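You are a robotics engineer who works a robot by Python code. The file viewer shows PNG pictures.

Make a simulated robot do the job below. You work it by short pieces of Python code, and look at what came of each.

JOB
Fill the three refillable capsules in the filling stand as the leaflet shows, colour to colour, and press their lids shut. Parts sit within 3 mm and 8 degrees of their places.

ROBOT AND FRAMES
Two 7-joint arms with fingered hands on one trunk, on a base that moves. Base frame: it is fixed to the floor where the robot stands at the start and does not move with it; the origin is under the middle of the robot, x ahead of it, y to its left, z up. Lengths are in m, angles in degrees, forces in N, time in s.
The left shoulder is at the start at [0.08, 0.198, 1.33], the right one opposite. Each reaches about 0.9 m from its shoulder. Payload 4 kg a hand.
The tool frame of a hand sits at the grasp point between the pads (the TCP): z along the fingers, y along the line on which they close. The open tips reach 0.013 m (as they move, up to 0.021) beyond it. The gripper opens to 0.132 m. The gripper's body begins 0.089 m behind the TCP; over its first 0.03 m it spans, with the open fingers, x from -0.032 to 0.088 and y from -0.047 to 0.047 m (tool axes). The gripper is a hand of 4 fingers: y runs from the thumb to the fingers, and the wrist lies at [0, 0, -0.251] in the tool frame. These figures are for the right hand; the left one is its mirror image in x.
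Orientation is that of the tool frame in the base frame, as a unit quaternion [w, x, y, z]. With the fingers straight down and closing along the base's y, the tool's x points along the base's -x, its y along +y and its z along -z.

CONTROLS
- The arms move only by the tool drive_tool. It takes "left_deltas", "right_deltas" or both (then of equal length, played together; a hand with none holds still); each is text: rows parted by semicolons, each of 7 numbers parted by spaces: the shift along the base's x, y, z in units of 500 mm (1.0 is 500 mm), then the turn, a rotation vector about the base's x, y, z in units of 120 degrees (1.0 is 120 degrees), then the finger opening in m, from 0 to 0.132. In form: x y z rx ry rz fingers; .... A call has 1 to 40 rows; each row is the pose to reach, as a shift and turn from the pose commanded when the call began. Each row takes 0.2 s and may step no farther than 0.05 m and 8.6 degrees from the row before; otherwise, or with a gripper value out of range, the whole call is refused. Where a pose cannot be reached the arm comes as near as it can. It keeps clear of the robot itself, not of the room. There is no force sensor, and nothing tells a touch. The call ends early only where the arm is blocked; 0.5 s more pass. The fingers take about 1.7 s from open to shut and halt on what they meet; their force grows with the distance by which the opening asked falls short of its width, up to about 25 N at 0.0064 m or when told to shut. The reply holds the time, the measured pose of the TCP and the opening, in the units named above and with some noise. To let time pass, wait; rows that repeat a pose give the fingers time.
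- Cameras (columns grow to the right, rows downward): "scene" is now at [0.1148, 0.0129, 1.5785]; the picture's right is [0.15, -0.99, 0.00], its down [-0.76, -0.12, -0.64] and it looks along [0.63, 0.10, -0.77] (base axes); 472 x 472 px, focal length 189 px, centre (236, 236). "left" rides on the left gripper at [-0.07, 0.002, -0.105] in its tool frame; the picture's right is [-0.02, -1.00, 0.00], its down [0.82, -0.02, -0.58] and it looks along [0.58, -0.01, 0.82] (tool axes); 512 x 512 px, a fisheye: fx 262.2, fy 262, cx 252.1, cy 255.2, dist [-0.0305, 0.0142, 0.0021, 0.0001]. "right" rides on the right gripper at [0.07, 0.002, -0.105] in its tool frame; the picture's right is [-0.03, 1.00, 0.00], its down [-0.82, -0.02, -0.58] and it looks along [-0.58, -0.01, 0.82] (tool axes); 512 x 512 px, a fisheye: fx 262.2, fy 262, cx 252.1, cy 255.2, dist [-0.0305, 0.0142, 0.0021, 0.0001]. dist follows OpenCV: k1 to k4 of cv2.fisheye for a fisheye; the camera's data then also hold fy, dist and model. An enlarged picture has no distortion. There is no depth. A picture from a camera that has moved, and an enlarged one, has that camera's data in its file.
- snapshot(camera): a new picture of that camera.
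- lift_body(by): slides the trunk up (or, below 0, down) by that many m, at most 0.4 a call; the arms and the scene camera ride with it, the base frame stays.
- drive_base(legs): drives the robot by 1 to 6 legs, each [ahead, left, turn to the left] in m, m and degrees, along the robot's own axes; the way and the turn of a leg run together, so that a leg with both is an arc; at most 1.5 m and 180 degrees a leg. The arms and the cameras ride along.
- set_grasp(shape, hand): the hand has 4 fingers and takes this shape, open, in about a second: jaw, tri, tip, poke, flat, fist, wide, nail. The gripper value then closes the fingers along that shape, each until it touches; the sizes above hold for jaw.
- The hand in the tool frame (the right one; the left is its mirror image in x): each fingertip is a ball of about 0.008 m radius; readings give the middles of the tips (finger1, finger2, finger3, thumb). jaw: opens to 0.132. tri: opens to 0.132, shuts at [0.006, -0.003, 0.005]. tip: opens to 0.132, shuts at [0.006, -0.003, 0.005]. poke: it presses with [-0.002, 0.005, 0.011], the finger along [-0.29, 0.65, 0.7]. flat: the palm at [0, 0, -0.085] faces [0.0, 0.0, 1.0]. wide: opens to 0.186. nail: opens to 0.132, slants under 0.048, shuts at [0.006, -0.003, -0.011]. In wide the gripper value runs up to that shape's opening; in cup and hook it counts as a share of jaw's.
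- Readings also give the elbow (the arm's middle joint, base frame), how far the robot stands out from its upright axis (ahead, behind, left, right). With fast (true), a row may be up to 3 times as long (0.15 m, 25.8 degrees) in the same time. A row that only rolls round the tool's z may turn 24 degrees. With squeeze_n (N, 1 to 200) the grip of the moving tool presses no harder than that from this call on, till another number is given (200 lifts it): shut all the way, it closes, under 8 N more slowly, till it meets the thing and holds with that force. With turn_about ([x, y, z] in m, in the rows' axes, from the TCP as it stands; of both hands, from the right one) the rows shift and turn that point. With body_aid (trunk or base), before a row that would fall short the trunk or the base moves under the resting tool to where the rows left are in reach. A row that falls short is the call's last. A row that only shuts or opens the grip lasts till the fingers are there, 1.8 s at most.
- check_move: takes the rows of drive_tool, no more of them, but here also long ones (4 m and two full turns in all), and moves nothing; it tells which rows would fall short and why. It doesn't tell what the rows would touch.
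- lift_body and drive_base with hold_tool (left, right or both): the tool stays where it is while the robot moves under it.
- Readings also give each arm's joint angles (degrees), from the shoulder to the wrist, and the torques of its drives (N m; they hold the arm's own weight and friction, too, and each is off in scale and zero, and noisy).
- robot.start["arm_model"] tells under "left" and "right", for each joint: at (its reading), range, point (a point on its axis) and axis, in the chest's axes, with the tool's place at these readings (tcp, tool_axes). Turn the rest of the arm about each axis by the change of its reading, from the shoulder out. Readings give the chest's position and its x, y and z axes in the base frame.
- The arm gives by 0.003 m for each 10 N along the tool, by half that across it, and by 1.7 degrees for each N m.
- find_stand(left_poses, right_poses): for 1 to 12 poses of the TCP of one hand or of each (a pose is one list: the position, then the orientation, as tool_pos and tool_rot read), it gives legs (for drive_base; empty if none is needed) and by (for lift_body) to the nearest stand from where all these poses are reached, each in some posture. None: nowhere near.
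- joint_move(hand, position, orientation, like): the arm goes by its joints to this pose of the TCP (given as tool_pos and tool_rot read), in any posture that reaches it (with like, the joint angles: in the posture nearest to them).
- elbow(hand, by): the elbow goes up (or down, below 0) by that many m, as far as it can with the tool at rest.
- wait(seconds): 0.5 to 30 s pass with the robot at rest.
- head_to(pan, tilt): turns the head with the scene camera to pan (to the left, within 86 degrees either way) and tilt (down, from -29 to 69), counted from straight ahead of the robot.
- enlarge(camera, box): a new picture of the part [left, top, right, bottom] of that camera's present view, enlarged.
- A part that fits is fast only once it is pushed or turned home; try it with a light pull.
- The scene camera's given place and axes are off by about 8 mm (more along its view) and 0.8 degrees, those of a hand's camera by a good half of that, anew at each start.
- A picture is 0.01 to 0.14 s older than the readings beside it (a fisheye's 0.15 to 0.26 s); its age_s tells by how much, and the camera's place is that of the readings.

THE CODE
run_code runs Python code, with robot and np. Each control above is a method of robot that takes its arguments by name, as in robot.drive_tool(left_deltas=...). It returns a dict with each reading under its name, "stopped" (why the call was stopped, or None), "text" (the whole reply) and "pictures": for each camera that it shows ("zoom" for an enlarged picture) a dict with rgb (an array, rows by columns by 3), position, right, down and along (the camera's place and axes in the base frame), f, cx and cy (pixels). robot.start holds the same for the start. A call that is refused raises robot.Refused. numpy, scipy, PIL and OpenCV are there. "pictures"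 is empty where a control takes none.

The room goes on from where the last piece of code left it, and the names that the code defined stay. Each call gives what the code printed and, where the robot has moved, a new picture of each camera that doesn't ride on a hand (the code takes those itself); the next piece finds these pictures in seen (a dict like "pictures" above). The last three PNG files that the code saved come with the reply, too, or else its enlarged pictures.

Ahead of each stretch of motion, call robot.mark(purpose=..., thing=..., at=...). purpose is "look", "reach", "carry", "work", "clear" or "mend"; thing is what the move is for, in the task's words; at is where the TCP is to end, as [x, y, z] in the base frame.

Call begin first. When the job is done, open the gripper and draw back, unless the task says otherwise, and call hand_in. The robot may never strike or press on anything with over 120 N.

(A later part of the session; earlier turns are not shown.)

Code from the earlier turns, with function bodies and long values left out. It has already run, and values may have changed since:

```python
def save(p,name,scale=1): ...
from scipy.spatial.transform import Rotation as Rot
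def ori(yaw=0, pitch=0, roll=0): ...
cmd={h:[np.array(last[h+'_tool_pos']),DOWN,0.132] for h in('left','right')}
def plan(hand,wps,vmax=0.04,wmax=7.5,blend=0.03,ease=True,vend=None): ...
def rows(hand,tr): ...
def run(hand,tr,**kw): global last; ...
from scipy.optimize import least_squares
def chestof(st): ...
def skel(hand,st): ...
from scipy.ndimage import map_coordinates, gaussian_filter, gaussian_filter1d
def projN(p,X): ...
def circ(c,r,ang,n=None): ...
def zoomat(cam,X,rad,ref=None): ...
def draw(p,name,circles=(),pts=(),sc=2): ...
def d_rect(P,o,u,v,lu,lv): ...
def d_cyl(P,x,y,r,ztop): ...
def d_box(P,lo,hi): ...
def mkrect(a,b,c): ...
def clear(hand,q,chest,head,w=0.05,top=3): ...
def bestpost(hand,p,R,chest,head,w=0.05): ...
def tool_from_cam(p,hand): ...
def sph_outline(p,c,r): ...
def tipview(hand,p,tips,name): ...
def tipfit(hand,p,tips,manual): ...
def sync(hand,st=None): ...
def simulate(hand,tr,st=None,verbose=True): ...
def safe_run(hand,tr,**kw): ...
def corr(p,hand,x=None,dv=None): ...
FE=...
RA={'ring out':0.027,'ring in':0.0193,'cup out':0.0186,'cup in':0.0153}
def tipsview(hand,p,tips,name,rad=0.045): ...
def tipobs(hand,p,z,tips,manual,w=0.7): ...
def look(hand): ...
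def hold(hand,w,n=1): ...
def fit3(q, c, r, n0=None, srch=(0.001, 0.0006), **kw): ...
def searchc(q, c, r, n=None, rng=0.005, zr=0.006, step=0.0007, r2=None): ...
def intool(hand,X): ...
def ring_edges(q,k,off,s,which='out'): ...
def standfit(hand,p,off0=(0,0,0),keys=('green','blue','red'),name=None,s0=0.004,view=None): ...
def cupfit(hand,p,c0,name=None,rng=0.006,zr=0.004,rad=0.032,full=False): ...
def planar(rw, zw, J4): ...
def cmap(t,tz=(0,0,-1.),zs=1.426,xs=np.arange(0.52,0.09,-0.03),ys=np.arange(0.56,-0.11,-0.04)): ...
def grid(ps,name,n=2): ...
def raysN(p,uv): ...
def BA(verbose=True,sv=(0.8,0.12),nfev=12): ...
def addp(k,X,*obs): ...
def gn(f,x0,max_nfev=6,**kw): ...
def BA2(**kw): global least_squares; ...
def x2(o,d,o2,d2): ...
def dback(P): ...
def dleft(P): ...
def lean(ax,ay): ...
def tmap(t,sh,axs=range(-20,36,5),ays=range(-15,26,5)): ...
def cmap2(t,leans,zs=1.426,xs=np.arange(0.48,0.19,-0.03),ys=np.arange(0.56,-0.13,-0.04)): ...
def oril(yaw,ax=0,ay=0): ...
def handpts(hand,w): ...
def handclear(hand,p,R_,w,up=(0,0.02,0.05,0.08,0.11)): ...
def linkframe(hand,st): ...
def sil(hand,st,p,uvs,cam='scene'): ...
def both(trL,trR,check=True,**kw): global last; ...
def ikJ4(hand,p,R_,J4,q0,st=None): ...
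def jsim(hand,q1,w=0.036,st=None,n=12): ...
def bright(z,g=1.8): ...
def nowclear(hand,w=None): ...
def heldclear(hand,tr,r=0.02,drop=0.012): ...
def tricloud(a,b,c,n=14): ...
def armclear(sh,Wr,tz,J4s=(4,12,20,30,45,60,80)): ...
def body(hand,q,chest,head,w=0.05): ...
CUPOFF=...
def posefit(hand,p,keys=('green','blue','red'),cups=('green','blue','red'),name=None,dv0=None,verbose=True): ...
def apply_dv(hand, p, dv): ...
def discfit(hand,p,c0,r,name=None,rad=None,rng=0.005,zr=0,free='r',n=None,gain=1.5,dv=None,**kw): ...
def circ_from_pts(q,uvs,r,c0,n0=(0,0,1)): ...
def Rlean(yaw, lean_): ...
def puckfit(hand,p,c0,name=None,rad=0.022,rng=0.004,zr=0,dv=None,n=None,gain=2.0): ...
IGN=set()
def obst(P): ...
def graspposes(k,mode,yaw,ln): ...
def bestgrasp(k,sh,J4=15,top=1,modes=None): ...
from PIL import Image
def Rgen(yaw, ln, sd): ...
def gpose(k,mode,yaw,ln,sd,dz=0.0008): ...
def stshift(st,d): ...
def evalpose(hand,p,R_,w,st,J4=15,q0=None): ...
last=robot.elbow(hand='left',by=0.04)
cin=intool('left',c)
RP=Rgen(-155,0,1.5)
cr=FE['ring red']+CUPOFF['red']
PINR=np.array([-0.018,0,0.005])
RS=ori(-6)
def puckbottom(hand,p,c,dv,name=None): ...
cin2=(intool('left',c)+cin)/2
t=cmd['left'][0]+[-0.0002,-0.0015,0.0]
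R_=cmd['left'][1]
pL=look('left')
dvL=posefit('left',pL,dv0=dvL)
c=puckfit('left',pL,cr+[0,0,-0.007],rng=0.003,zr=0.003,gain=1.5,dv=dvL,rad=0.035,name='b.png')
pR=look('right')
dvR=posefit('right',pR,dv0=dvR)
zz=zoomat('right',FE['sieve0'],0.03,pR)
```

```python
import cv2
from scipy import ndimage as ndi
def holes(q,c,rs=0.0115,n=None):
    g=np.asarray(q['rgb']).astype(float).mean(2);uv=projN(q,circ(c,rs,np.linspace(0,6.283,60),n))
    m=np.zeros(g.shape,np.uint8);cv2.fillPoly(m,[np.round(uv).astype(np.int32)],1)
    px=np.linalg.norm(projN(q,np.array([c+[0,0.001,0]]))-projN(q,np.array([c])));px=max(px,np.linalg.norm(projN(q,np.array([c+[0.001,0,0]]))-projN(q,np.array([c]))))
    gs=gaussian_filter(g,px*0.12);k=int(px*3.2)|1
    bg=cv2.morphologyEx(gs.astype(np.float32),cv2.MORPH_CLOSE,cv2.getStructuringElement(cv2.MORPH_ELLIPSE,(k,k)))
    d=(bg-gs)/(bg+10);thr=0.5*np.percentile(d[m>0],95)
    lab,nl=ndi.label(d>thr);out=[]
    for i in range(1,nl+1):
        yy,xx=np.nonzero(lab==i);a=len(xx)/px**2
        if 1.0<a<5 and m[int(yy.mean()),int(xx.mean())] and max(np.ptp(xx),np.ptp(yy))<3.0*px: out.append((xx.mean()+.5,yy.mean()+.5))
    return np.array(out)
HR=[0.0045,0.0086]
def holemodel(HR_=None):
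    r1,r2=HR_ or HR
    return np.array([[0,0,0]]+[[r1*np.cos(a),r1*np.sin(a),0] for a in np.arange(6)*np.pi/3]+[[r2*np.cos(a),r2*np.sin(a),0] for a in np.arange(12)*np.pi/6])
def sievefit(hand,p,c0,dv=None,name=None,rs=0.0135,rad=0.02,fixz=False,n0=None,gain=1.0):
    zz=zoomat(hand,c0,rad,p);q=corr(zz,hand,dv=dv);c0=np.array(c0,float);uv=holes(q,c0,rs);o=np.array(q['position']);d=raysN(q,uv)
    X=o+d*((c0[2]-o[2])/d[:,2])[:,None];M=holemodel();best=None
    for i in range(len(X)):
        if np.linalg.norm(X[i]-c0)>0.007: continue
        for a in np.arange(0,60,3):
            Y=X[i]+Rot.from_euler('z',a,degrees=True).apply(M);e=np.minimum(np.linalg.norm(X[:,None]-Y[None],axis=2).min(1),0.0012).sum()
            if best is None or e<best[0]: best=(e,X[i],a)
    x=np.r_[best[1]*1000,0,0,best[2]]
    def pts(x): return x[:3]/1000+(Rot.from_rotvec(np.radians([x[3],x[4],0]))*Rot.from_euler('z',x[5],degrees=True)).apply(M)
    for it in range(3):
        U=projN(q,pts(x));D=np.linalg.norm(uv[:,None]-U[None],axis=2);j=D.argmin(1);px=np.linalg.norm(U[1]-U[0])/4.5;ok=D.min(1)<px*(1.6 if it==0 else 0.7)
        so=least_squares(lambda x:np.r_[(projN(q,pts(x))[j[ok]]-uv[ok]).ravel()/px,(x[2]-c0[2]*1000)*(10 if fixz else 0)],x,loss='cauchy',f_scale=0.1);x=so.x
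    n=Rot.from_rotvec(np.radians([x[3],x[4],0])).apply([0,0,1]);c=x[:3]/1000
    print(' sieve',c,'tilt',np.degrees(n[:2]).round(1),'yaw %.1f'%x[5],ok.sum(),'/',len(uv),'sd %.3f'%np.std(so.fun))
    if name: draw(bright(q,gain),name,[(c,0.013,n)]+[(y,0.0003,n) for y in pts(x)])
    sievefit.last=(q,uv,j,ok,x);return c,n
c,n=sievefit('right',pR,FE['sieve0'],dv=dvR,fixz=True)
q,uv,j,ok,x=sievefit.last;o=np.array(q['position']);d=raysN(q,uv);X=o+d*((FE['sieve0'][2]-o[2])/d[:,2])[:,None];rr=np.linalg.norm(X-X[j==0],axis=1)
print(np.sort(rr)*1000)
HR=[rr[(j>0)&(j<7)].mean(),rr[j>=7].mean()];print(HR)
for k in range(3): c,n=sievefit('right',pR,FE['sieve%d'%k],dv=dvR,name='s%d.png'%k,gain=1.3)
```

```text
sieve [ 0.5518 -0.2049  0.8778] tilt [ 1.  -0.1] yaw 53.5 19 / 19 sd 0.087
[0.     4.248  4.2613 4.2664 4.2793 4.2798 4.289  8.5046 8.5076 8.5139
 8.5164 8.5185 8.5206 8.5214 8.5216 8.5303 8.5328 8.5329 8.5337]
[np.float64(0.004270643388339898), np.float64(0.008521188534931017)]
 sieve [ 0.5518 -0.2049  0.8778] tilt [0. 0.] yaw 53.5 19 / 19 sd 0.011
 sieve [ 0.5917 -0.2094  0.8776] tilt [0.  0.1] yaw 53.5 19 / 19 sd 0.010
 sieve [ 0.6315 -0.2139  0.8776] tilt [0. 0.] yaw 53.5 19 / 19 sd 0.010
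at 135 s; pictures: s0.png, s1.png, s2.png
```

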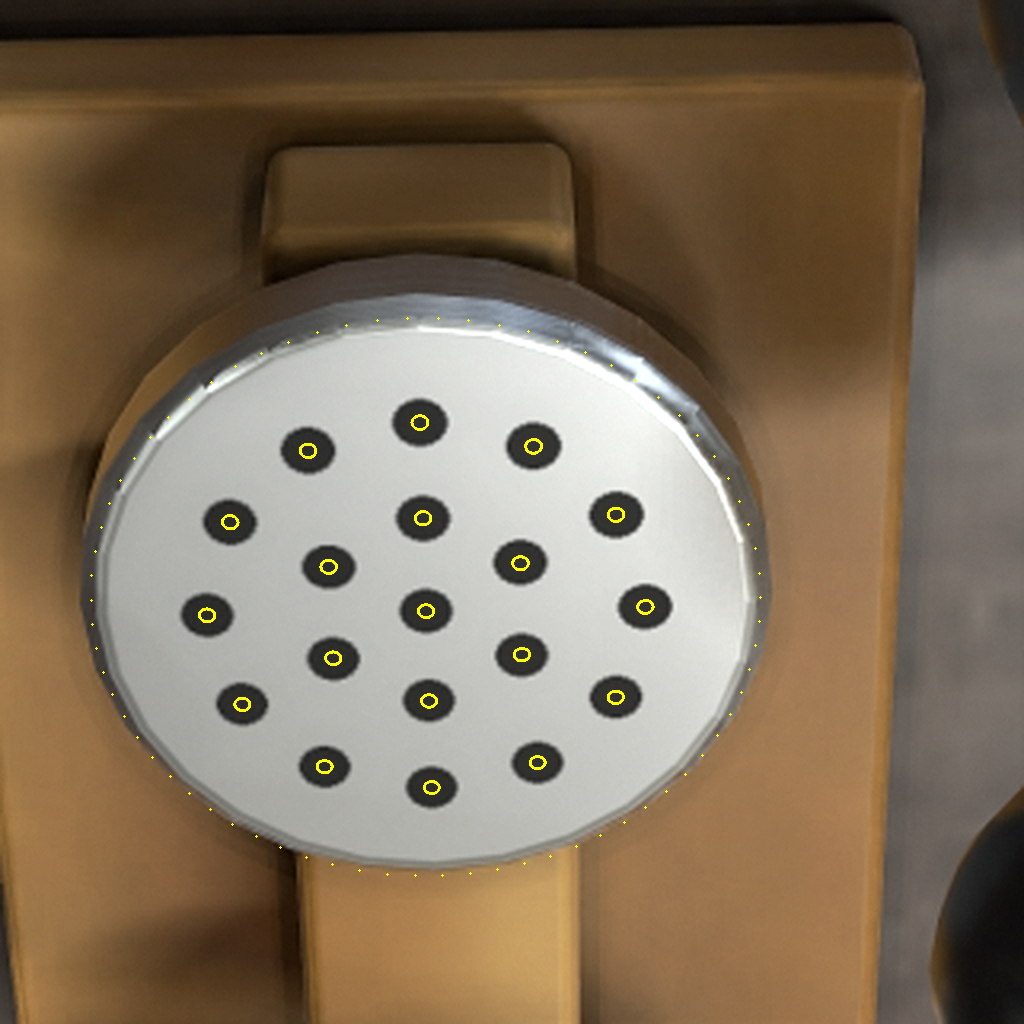

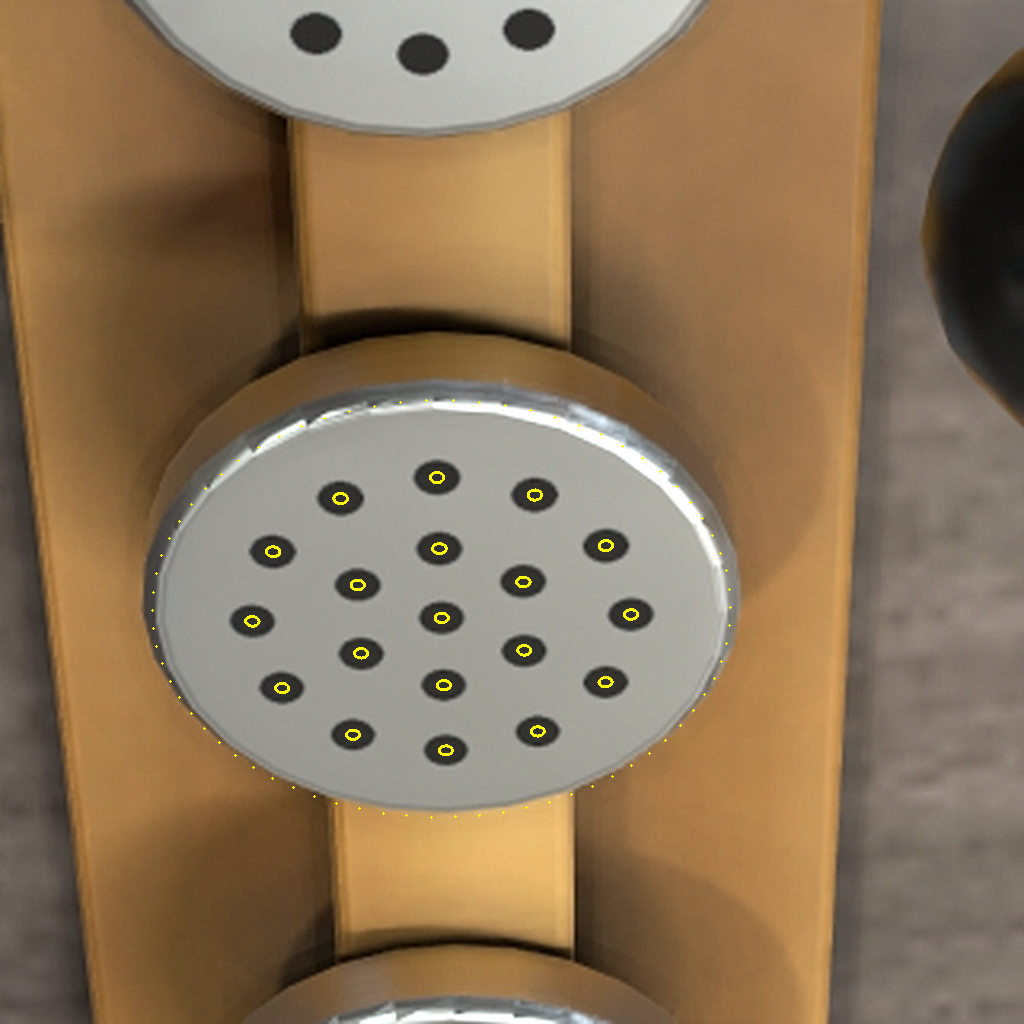

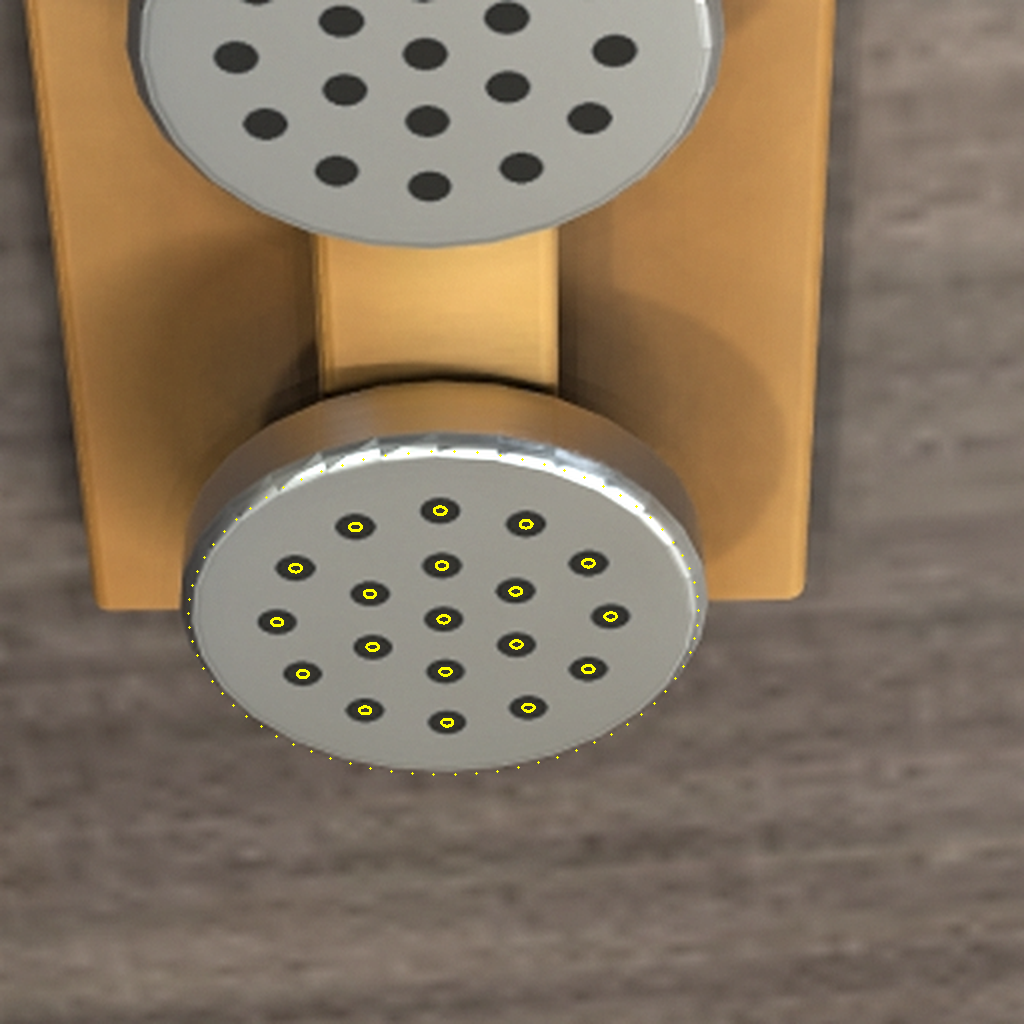

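```python
for k in range(3): FE['sieve%d'%k]=np.array([[0.5514,-0.2049,0.8778],[0.5913,-0.2094,0.8778],[0.6311,-0.2139,0.8778]][k])
P_,_=skel('left',last);SH=P_[1];print(SH)
def gsearch(k,sh,modes=('far','near','four'),top=8,sds=(-2.5,0,2.5),up=(0,0.02,0.05,0.08)):
    IGN.clear();IGN.add(k);res=[]
    for mode in modes:
        w=0.046 if mode!='four' else 0.034
        for yaw in range(-300,36,10):
            for ln in ({'far':(0,5,10,15,20),'near':(0,-5,-10,-15,-20),'four':(0,)}[mode]):
                for sd in sds:
                    t,R_=gpose(k,mode,yaw,ln,sd)
                    hc=handclear('left',t,R_,w,up=up)
                    if hc[0][0]<2: continue
                    tz=R_.apply([0,0,1])
                    b=armclear(np.array(sh),t-0.251*tz,tz,J4s=(14,))
                    if b: res.append((min(hc[0][0],round(b[0]*1000)),round(b[0]*1000),hc,mode,yaw,ln,sd,round(b[3])))
    res.sort(key=lambda x:-x[0]+abs(x[6])*1.0);IGN.clear()
    for m in modes:
        for r_ in [x for x in res if x[3]==m][:top]: print(r_)
print('red');gsearch('lid red',(SH[0],SH[1],1.425),top=6)
print('green');gsearch('lid green',(SH[0],SH[1],1.425),top=6)
```

```text
[0.3559 0.4078 1.4112]
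red
(18, 18, [(20, 'mbase', 'tip'), (29, 'back', 'block')], 'far', -200, 5, 0, 15)
(17, 17, [(28, 'back', 'finger'), (28, 'mbase', 'tip')], 'far', -220, 5, 0, 16)
(17, 17, [(26, 'mbase', 'tip'), (31, 'back', 'block')], 'far', -210, 5, 0, 15)
(16, 16, [(21, 'mbase', 'tip'), (22, 'back', 'finger')], 'far', -230, 5, 0, 16)
(15, 15, [(16, 'mbase', 'finger'), (17, 'back', 'finger')], 'far', -240, 5, 0, 17)
(17, 17, [(20, 'mbase', 'tip'), (26, 'back', 'block')], 'far', -200, 5, -2.5, 8)
(16, 16, [(17, 'back', 'cam'), (21, 'mbase', 'tip')], 'near', -50, -5, 0, 16)
(15, 15, [(16, 'mbase', 'finger'), (17, 'back', 'finger')], 'near', -60, -5, 0, 17)
(14, 16, [(14, 'mbase', 'finger'), (16, 'back', 'finger')], 'near', -300, -5, 0, 16)
(15, 15, [(16, 'back', 'block'), (42, 'dome', 'finger')], 'near', -200, -5, -2.5, 16)
(12, 16, [(12, 'back', 'finger'), (16, 'mbase', 'finger')], 'near', -290, -5, 0, 16)
(12, 15, [(12, 'back', 'finger'), (12, 'mbase', 'finger')], 'near', -70, -10, 0, 12)
(20, 20, [(24, 'back', 'block'), (42, 'mbase', 'tip')], 'four', -210, 0, -2.5, 10)
(19, 19, [(22, 'back', 'block'), (36, 'mbase', 'finger')], 'four', -200, 0, -2.5, 12)
(18, 18, [(18, 'back', 'finger'), (43, 'dome', 'finger')], 'four', -220, 0, -2.5, 9)
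(17, 17, [(22, 'back', 'block'), (29, 'mbase', 'finger')], 'four', -190, 0, -2.5, 14)
(17, 18, [(17, 'mbase', 'finger'), (22, 'back', 'finger')], 'four', -150, 0, 2.5, 14)
(16, 16, [(17, 'mbase', 'finger'), (22, 'back', 'block')], 'four', -160, 0, 2.5, 16)
green
(15, 17, [(15, 'mbase', 'finger'), (22, 'leaf', 'palm')], 'far', -40, 10, 0, 89)
(14, 14, [(20, 'mbase', 'finger'), (22, 'leaf', 'palm')], 'far', -30, 10, 0, 90)
(16, 16, [(17, 'lwall', 'finger'), (23, 'leaf', 'palm')], 'far', -10, 10, 2.5, 90)
(15, 15, [(18, 'lwall', 'finger'), (24, 'mbase', 'tip')], 'far', -20, 10, 2.5, 89)
(12, 14, [(12, 'mbase', 'finger'), (21, 'leaf', 'palm')], 'far', -50, 10, 0, 87)
(14, 17, [(14, 'mbase', 'finger'), (17, 'leaf', 'palm')], 'far', -60, 10, -2.5, 89)
(15, 17, [(15, 'mbase', 'finger'), (22, 'leaf', 'palm')], 'near', -220, -10, 0, 89)
(14, 14, [(20, 'mbase', 'finger'), (22, 'leaf', 'palm')], 'near', -210, -10, 0, 90)
(16, 16, [(17, 'lwall', 'finger'), (23, 'leaf', 'palm')], 'near', -190, -10, -2.5, 90)
(15, 15, [(18, 'lwall', 'finger'), (24, 'mbase', 'tip')], 'near', -200, -10, -2.5, 89)
(12, 14, [(12, 'mbase', 'finger'), (13, 'lwall', 'cam')], 'near', -230, -10, 0, 87)
(14, 14, [(14, 'mbase', 'finger'), (16, 'leaf', 'palm')], 'near', -230, -10, 2.5, 90)
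(9, 9, [(13, 'gold', 'finger'), (17, 'lwall', 'finger')], 'four', -170, 0, -2.5, 85)
(9, 9, [(13, 'gold', 'finger'), (17, 'lwall', 'finger')], 'four', 10, 0, 2.5, 85)
(8, 8, [(19, 'lwall', 'finger'), (20, 'gold', 'finger')], 'four', -180, 0, -2.5, 84)
(8, 9, [(8, 'gold', 'finger'), (14, 'leaf', 'cam')], 'four', -160, 0, -2.5, 85)
(8, 8, [(19, 'lwall', 'finger'), (20, 'gold', 'finger')], 'four', 0, 0, 2.5, 84)
(8, 9, [(8, 'gold', 'finger'), (17, 'lwall', 'finger')], 'four', 20, 0, 2.5, 85)
at 135 s; pictures: none, as the robot has not moved
```

```python
IGN.clear();IGN.add('lid red')
tLr,RLr=gpose('lid red','far',-205,5,0);print(tLr)
p0=cmd['left'][0].copy()
trL=plan('left',[(p0+[0,-0.003,0.07],RP,0.046),((0.61,-0.012,1.075),RP,0.046),((0.775,0.02,1.125),Rgen(-170,0,0),0.046),((0.80,0.33,1.11),Rgen(-190,-2,0),0.046),((0.845,0.47,1.04),Rgen(-203,2,0),0.046),(tLr+[-0.008,-0.002,0.085],RLr,0.046)],blend=0.07)
q=simulate('left',trL,verbose=False);print(q.round(0),len(trL))
c_,H_=chestof(last);print(clear('left',q,c_,np.degrees(np.arctan2(H_[1,0],H_[0,0])),0.046))
robot.mark(purpose='reach',thing='red lid',at=tLr.round(3).tolist())
safe_run('left',trL);nowclear('left')
pL=look('left');Image.fromarray(pL['rgb'].astype(np.uint8)).resize((1024,1024),Image.BICUBIC).save('l.png')
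pR=look('right');c,n=sievefit('right',pR,FE['sieve0']);print(intool('right',c))
```

```text
[0.8896 0.5144 0.8777]
worst (0.014, 'leaf', 'elbow', 25)
[  27.   30.   30.   37.   42. -126.  -81.] 26
[(0.014, 'leaf', 'elbow'), (0.029, 'back', 'wrist'), (0.069, 'lwall', 'finger')]
t 141.5 stopped None
left pos [0.8821, 0.5113, 0.9609] cmd [0.8816 0.5124 0.9627] rot err [-0.12 -0.27 -0.21] w 0.0453
 joints [27.3, 26.9, 36.9, 32.3, 40.7, -124.3, -81.9] elbow [0.5953, 0.4519, 1.22] tq [-0.47, 15.61, 11.78, 6.65, -0.11, -0.14, -0.09]
 tips [[-0.0185, 0.0308, 0.0047], [0.018, 0.0303, 0.0049], [0.018, -0.0297, 0.0046], [-0.0182, -0.0306, 0.0059]]
 clear now [(0.015, 'leaf', 'elbow'), (0.03, 'back', 'wrist'), (0.068, 'mbase', 'tip')] trunk [-0.82, 0.02]
 sieve [ 0.5529 -0.2053  0.8781] tilt [-0. -0.] yaw 53.5 19 / 19 sd 0.012
[-0.0174 -0.001   0.0283]
at 142 s; pictures: scene, l.png
```

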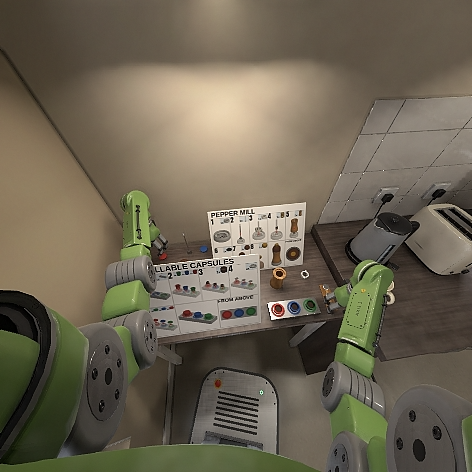

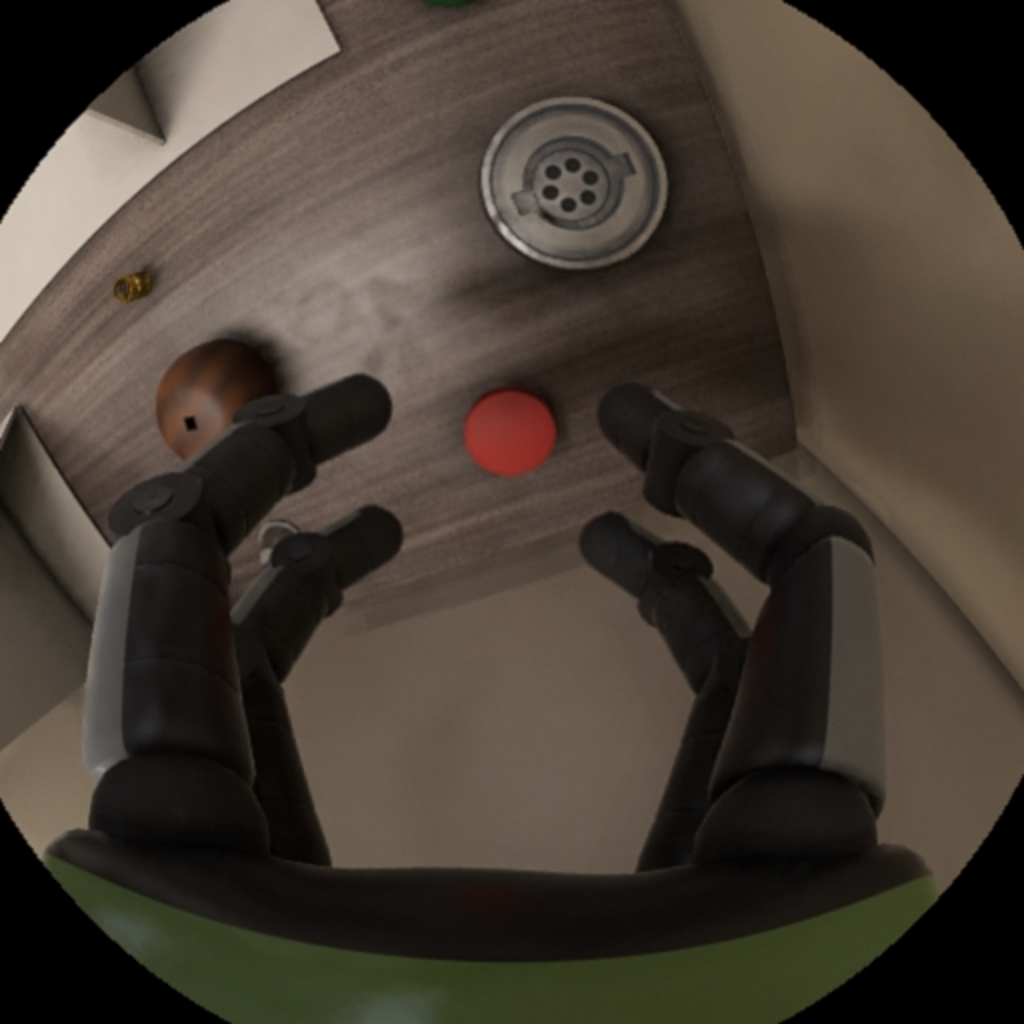

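```python
last=robot.elbow(hand='left',by=0.05);print(last['left_joint angles'],last['left_elbow']);nowclear('left')
pR=look('right');c,n=sievefit('right',pR,FE['sieve0']);ci=intool('right',c);print(ci)
robot.mark(purpose='reach',thing='first sieve',at=(c-RS.apply(PINR)).round(3).tolist())
GS=np.array([-0.018,0.0005,0.0045])   # where the sieve's top is to lie in the tool frame
t=c-RS.apply(GS)
safe_run('right',plan('right',[(t+[0,0,0.008],RS,0.036),(t,RS,0.036)],vmax=0.01))
pR=look('right');c,n=sievefit('right',pR,c,name='a.png',rad=0.035);print(intool('right',c));nowclear('left')
```

```text
[27.3, 27.0, 47.3, 12.6, 33.1, -110.5, -89.1] [0.6002, 0.4521, 1.2668]
 clear now [(0.03, 'back', 'wrist'), (0.048, 'leaf', 'elbow'), (0.068, 'mbase', 'tip')] trunk [-0.82, 0.02]
 sieve [ 0.5535 -0.2056  0.8789] tilt [-0.1  0. ] yaw 53.5 19 / 19 sd 0.011
[-0.018  -0.0012  0.0272]
t 144.3 stopped None
right pos [0.5361, -0.2052, 0.8812] cmd [ 0.5356 -0.2042  0.8834] rot err [ 0.09 -0.46  0.38] w 0.0345
 joints [21.7, -10.1, 34.1, 74.9, 138.3, 122.1, 14.4] elbow [0.2935, -0.0131, 1.1242] tq [0.06, 12.84, 8.09, 4.53, -0.17, -0.02, 0.31]
 tips [[0.0179, 0.0259, 0.0062], [-0.0175, 0.0265, 0.0055], [-0.0176, -0.0244, 0.0046], [0.0183, -0.0259, 0.0058]]
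 sieve [ 0.5532 -0.2079  0.8764] tilt [-0.  0.] yaw 53.5 19 / 19 sd 0.011
[-0.0172  0.0006  0.0054]
 clear now [(0.03, 'back', 'wrist'), (0.048, 'leaf', 'elbow'), (0.068, 'mbase', 'tip')] trunk [-0.836, 0.004]
at 144 s; pictures: scene, a.png
```

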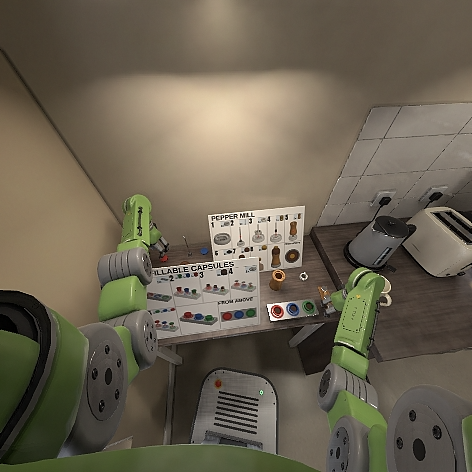

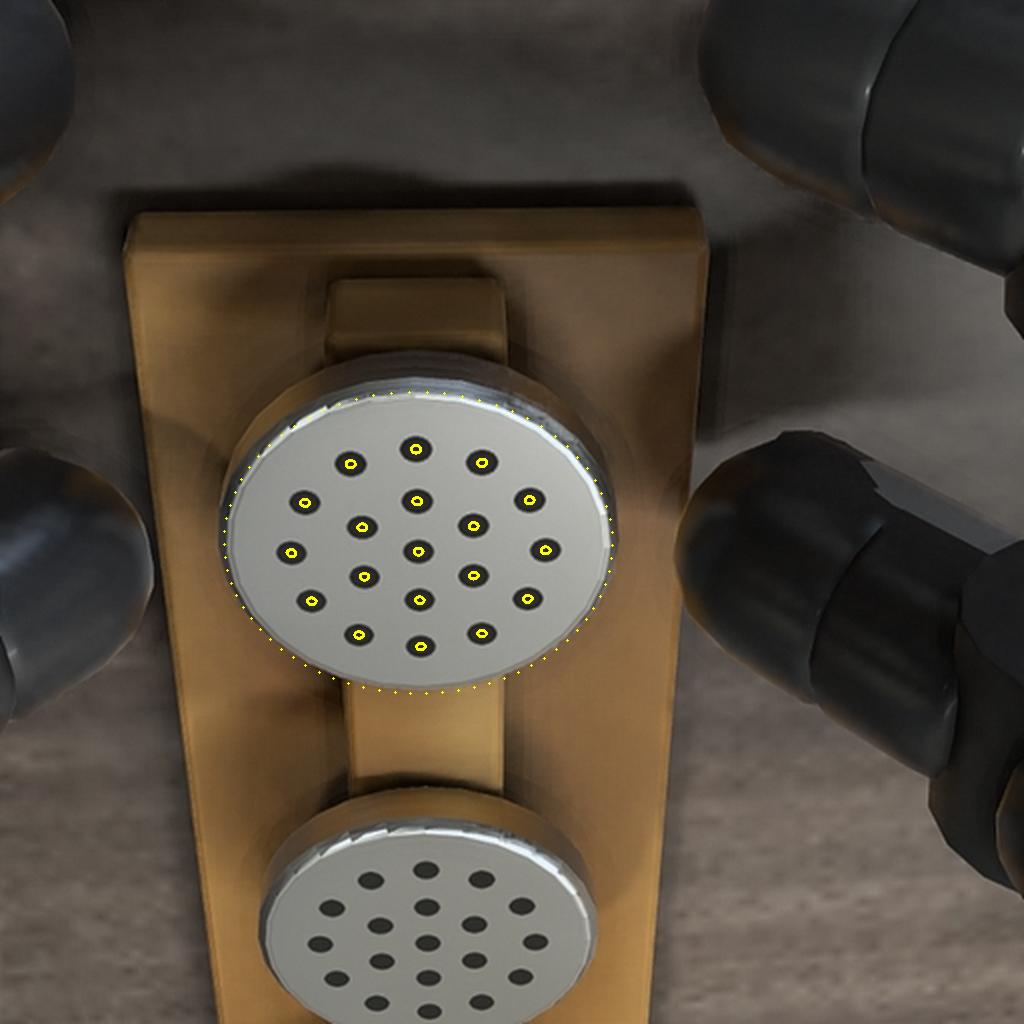

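```python
t=cmd['right'][0]+[-0.0003,0,-0.0013];R_=cmd['right'][1]
run('right',[(t,R_,0.036),(t,R_,0.019)],squeeze_n=5)
pR=look('right');c,n=sievefit('right',pR,c,name='a.png',rad=0.035);ci=intool('right',c);print(ci)
if np.degrees(np.arccos(n[2]))<5:
    robot.mark(purpose='carry',thing='first sieve to the red cup',at=[0.546,0.026,0.917])
    p0=cmd['right'][0].copy()
    safe_run('right',plan('right',[(p0+[0,0,0.008],RS,0.019),(p0+[0,0.002,0.035],RS,0.019)],vmax=0.012))
    pR=look('right');c,n=sievefit('right',pR,cmd['right'][0]+cmd['right'][1].apply(ci),name='b.png',rad=0.035);print(intool('right',c))
```

```text
t 145.6 stopped None
right pos [0.534, -0.2068, 0.8802] cmd [ 0.5357 -0.2068  0.8805] rot err [ 0.16 -0.21  0.08] w 0.0208
 joints [21.7, -10.2, 33.9, 74.9, 138.5, 121.7, 14.5] elbow [0.2891, -0.0117, 1.1207] tq [0.19, 12.13, 8.01, 4.75, -0.25, 0.01, 0.28]
 tips [[0.0183, 0.0106, 0.0033], [-0.0185, 0.0198, 0.0047], [-0.018, -0.0184, 0.0049], [0.0181, -0.013, 0.0027]]
 sieve [ 0.5533 -0.2081  0.8797] tilt [-0.1  0.2] yaw 53.9 19 / 19 sd 0.013
[-0.0178  0.0001  0.0026]
t 146.9 stopped None
right pos [0.5352, -0.2045, 0.9141] cmd [ 0.5355 -0.2044  0.9171] rot err [ 0.23  0.1  -0.07] w 0.0197
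 joints [21.4, -12.2, 39.6, 76.3, 132.7, 130.6, 9.8] elbow [0.2961, -0.0146, 1.1315] tq [0.46, 12.96, 8.27, 4.24, -0.36, 0.1, 0.27]
 tips [[0.0186, 0.0165, 0.0046], [-0.0178, 0.0193, 0.0055], [-0.019, -0.0205, 0.0065], [0.0178, -0.0188, 0.005]]
 sieve [ 0.5517 -0.2065  0.9124] tilt [ 0.4 -0.5] yaw 53.5 19 / 22 sd 0.011
[-0.0175 -0.0004  0.0039]
at 147 s; pictures: scene, a.png, b.png
```

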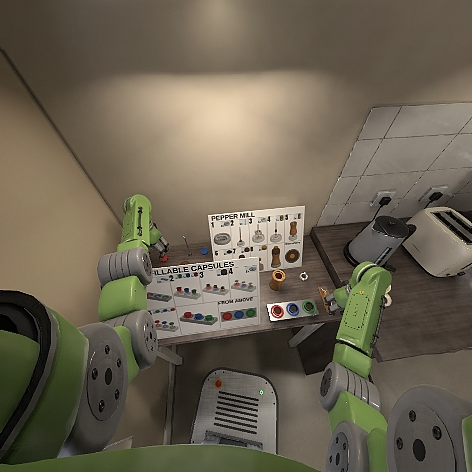

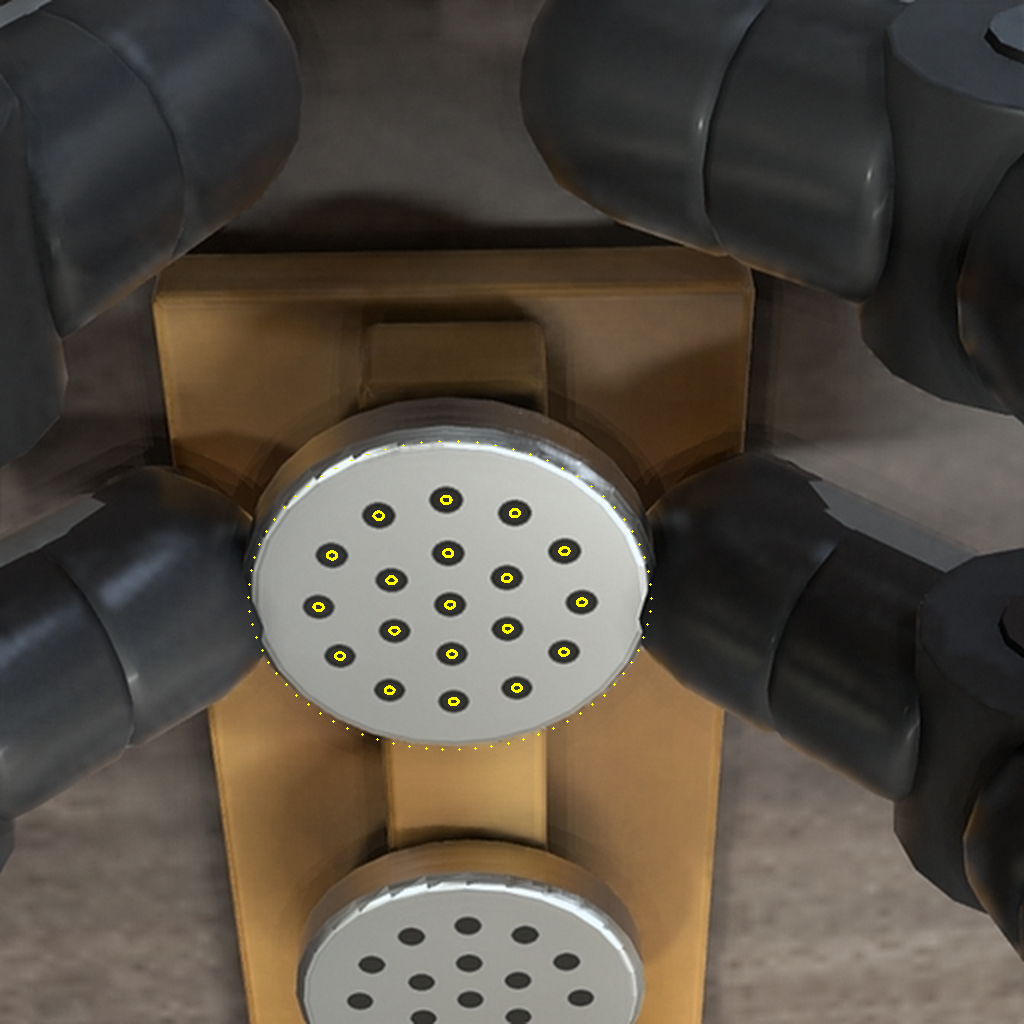

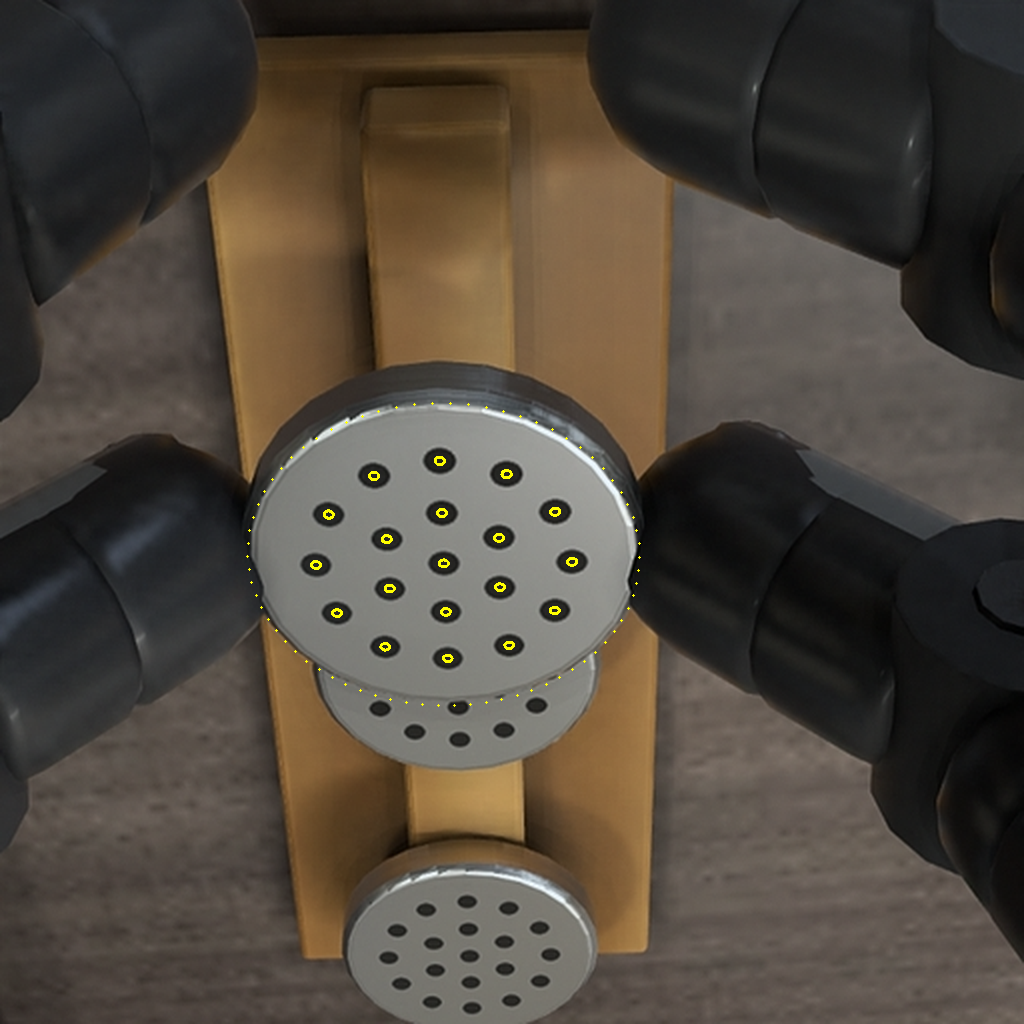

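```python
ci=intool('right',c);ni=cmd['right'][1].inv().apply(n)
def level(Rnom,ni):
    # turn the hand so that the held part's normal points up
    v=Rnom.apply(ni);ax=np.cross(v,[0,0,1.]);return Rot.from_rotvec(ax)*Rnom
for yaw in (10,20,30):
    R_=ori(yaw);t=cr+[0,0,0.011]-R_.apply(ci);q,e,cl=evalpose('right',t,R_,0.046,last,70);print(yaw,q.round(0),e.round(1),cl)
RR_=level(ori(20),ni);t=cr+[0,0,0.020]-RR_.apply(ci)
p0=cmd['right'][0].copy()
tr=plan('right',[(p0+[0.002,0.025,0.03],RS,0.019),(t+[-0.003,-0.04,0.022],RR_,0.019),(t+[0,0,0.006],RR_,0.019),(t,RR_,0.019)],vmax=0.035)
simulate('right',tr);print(robot.check_move(right_deltas=rows('right',tr))['text'])
```

```text
10 [-15. -40.  67.  70. 139. 120.  37.] 0.0 [(0.007, 'cups', 'tip'), (0.016, 'leaf', 'finger'), (0.016, 'stand', 'tip'), (0.063, 'body', 'finger')]
20 [-15. -40.  67.  70. 139. 120.  26.] 0.0 [(0.007, 'cups', 'tip'), (0.016, 'stand', 'tip'), (0.021, 'leaf', 'finger'), (0.053, 'body', 'finger')]
30 [-14. -40.  67.  70. 139. 120.  16.] 0.0 [(0.004, 'cups', 'tip'), (0.016, 'stand', 'tip'), (0.028, 'leaf', 'finger'), (0.044, 'body', 'finger')]
0 [ 0.5351 -0.1948  0.9276] [ 20. -14.  42.  77. 130. 134.   9.] 0.0 0.0 [(0.041, 'stand', 'tip'), (0.045, 'cups', 'finger')]
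1 [ 0.5365 -0.1732  0.9443] [ 17. -18.  46.  80. 127. 138.   8.] 0.0 0.0 [(0.04, 'cups', 'tip'), (0.046, 'stand', 'tip')]
2 [ 0.538  -0.1447  0.9466] [ 13. -21.  47.  82. 127. 139.   6.] 0.0 0.0 [(0.031, 'cups', 'tip'), (0.046, 'stand', 'tip')]
3 [ 0.5394 -0.1153  0.9469] [  9. -24.  48.  85. 127. 139.   6.] 0.0 0.0 [(0.031, 'cups', 'tip'), (0.046, 'stand', 'tip')]
4 [ 0.5408 -0.0859  0.9471] [  4. -26.  48.  87. 126. 139.   6.] 0.0 0.0 [(0.032, 'cups', 'tip'), (0.047, 'stand', 'tip')]
5 [ 0.5423 -0.0565  0.9473] [ -1. -28.  48.  88. 126. 139.   6.] 0.0 0.0 [(0.032, 'cups', 'tip'), (0.047, 'stand', 'tip')]
6 [ 0.5438 -0.0273  0.9464] [ -7. -29.  48.  90. 126. 139.   7.] 0.0 0.0 [(0.031, 'cups', 'tip'), (0.046, 'stand', 'tip')]
7 [0.5456 0.0006 0.9387] [-12. -28.  46.  91. 128. 138.  12.] 0.0 0.0 [(0.023, 'cups', 'tip'), (0.038, 'stand', 'tip')]
8 [0.5468 0.0167 0.932 ] [-15. -28.  44.  91. 129. 136.  16.] 0.0 0.0 [(0.016, 'cups', 'tip'), (0.031, 'stand', 'tip')]
9 [0.547  0.0182 0.9256] [-15. -27.  43.  91. 130. 135.  17.] 0.0 0.0 [(0.01, 'cups', 'tip'), (0.025, 'stand', 'tip')]
worst (0.01, 'cups', 'tip', 9)
every row is in reach
right fingertips at the last pose, as now bent (base frame): [[0.524, 0.027, 0.919], [0.558, 0.041, 0.918], [0.571, 0.005, 0.918], [0.536, -0.006, 0.919]]
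at 147 s; pictures: scene
```

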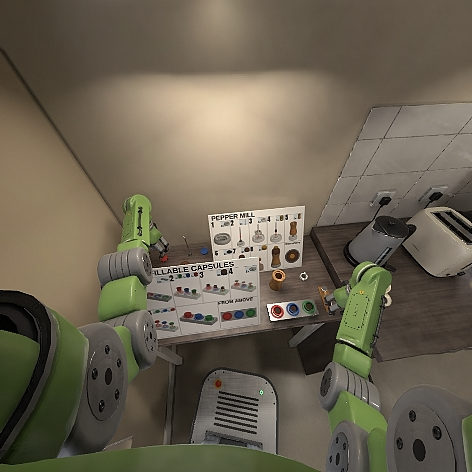

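```python
def meas(k,ci,name=None,rad=0.035):
    global pR,dvR
    pR=look('right');dvR=posefit('right',pR,dv0=dvR);apply_dv('right',pR,dvR)
    c,n=sievefit('right',pR,cmd['right'][0]+cmd['right'][1].apply(ci),dv=dvR,name=name,rad=rad)
    cc=FE['ring '+k]+CUPOFF[k];print(' in tool',intool('right',c),'off',((c-cc)*1000).round(2));return c,n
pR=look('right');c,n=sievefit('right',pR,cmd['right'][0]+cmd['right'][1].apply(ci));ci2=intool('right',c);print(ci2)
assert np.linalg.norm(ci2-ci)<0.001
ci=ci2;p0=cmd['right'][0].copy()
tr=plan('right',[(p0+[0.002,0.025,0.03],RS,0.019),(t+[-0.003,-0.04,0.022],RR_,0.019),(t+[0,0,0.006],RR_,0.019),(t,RR_,0.019)],vmax=0.035)
safe_run('right',tr);nowclear('left')
c,n=meas('red',ci,'a.png')
Image.fromarray(pR['rgb'].astype(np.uint8)).resize((1024,1024),Image.BICUBIC).save('r.png')
```

```text
sieve [ 0.5516 -0.2065  0.9125] tilt [ 0.3 -0.5] yaw 53.5 19 / 20 sd 0.011
[-0.0175 -0.0004  0.0038]
t 149.4 stopped None
right pos [0.5477, 0.018, 0.9229] cmd [0.547  0.0182 0.9256] rot err [ 0.05 -0.15 -0.08] w 0.0196
 joints [-14.9, -26.5, 41.4, 91.7, 129.8, 134.5, 17.4] elbow [0.2439, 0.0348, 1.1245] tq [-0.62, 8.41, 7.42, 4.29, -0.31, 0.07, 0.25]
 tips [[0.0186, 0.0165, 0.0046], [-0.0187, 0.0189, 0.0047], [-0.0184, -0.0187, 0.0054], [0.0178, -0.0188, 0.005]]
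 clear now [(0.03, 'back', 'wrist'), (0.048, 'leaf', 'elbow'), (0.068, 'mbase', 'tip')] trunk [-0.836, 0.004]
 pose dv [ 0.2  -1.33  1.   -0.03  0.29 -0.06] [('green', 'ring out', 131), ('green', 'ring in', 41), ('green', 'cup', 113), ('blue', 'ring out', 85), ('blue', 'ring in', 14), ('blue', 'cup', 26), ('red', 'ring out', 70), ('red', 'ring in', 18), ('red', 'cup', 67)] inl 0.99 sd 0.113
 sieve [0.5631 0.0236 0.9217] tilt [0.2 0.2] yaw 19.6 19 / 19 sd 0.015
 in tool [-0.017  -0.0003  0.0034] off [-0.55 -0.13 19.89]
at 149 s; pictures: scene, a.png, r.png
```

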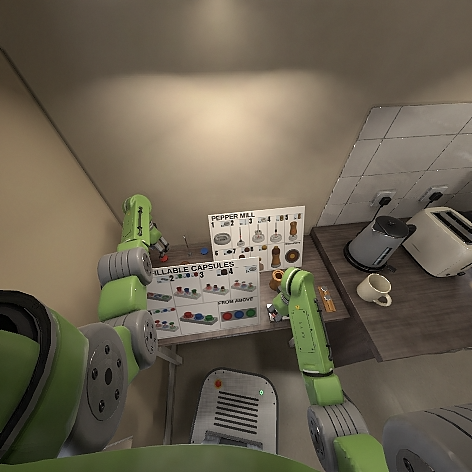

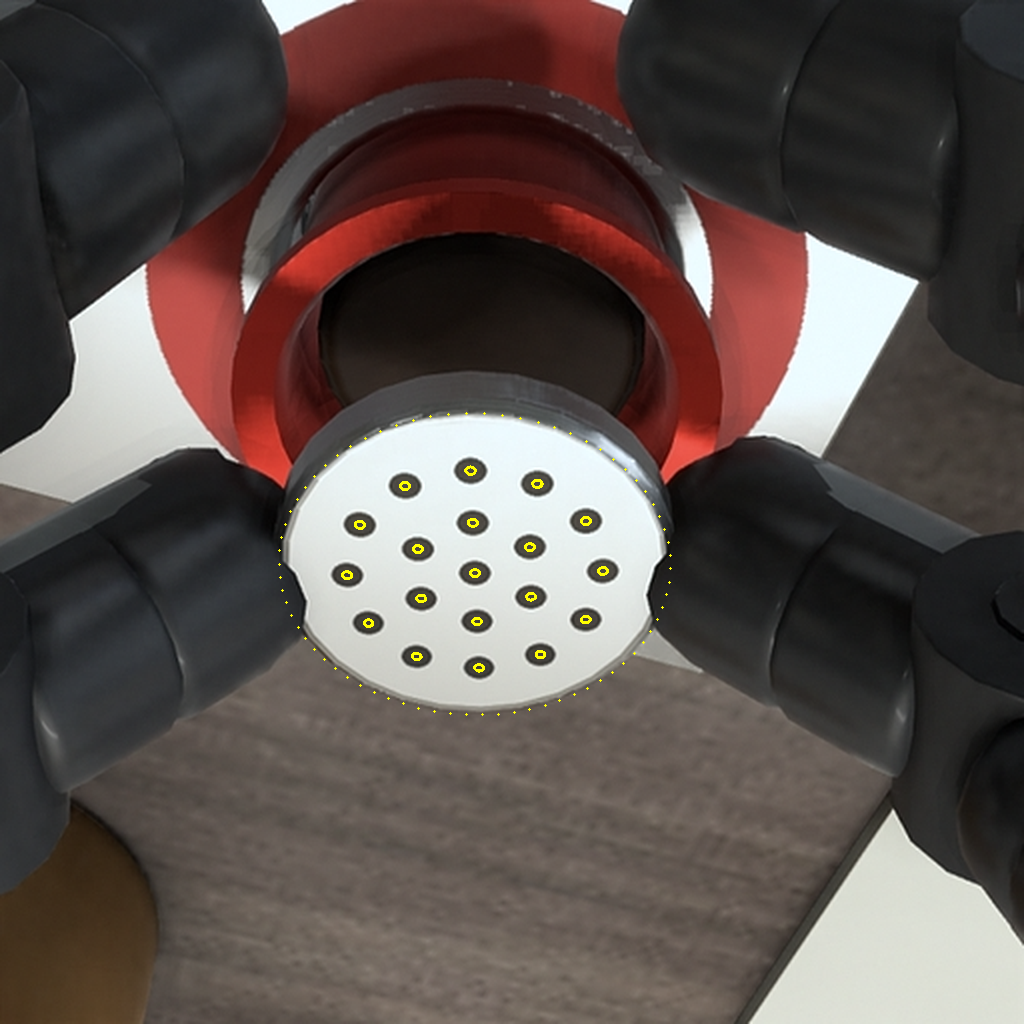

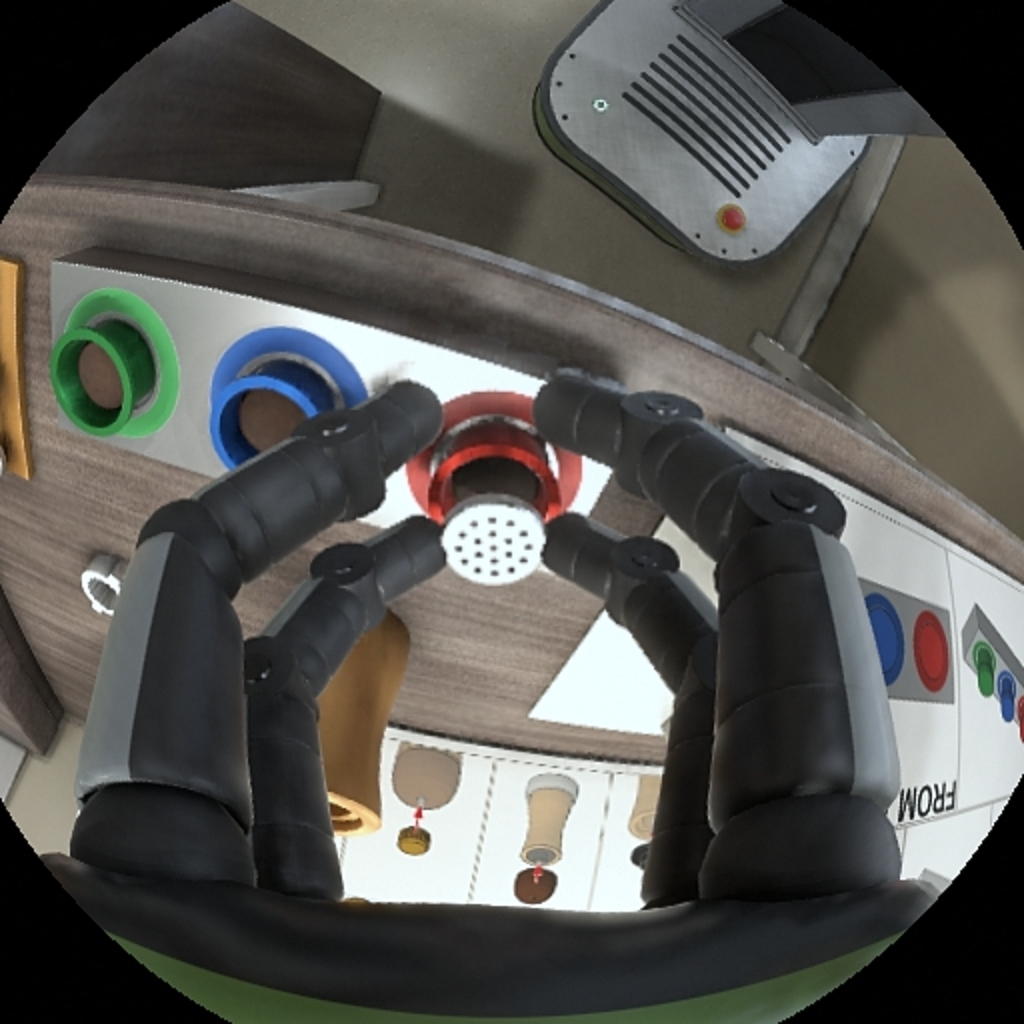

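```python
zz=zoomat('left',cr,0.025,None) if False else None
zz=zoomat('right',cr+[0,0,-0.004],0.024,pR);q=corr(zz,'right',dv=dvR)
draw(bright(q,2.5),'b.png',[(cr+[0,0,-0.0072],0.01275),(cr,RA['cup in'])])
ci=intool('right',c)
t=cr+[0,0,0.0108]-cmd['right'][1].apply(ci);print((t-cmd['right'][0])*1000)
safe_run('right',plan('right',[(t,cmd['right'][1],0.019)],vmax=0.005))
c,n=meas('red',ci,'a.png')
```

```text
[ 0.547   0.1278 -9.0913]
t 150.3 stopped None
right pos [0.5482, 0.0188, 0.9159] cmd [0.5475 0.0182 0.916 ] rot err [-0.04 -0.31  0.03] w 0.0194
 joints [-15.1, -25.7, 39.8, 91.3, 131.1, 132.5, 18.9] elbow [0.2411, 0.0343, 1.1221] tq [-0.42, 6.95, 5.83, 4.11, 0.03, 0.04, 0.31]
 tips [[0.0186, 0.0165, 0.0046], [-0.0179, 0.0183, 0.0059], [-0.0179, -0.0176, 0.0051], [0.0178, -0.0188, 0.005]]
 pose dv [-1.15 -0.84  1.15 -0.12  0.36 -0.02] [('green', 'ring out', 127), ('green', 'ring in', 27), ('green', 'cup', 113), ('blue', 'ring out', 82), ('blue', 'cup', 26), ('red', 'ring out', 58), ('red', 'cup', 54)] inl 0.99 sd 0.127
 sieve [0.5635 0.0244 0.9138] tilt [0.  1.1] yaw 19.6 19 / 19 sd 0.013
 in tool [-0.017   0.      0.0034] off [-0.14  0.67 11.95]
at 150 s; pictures: scene, b.png, a.png
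```

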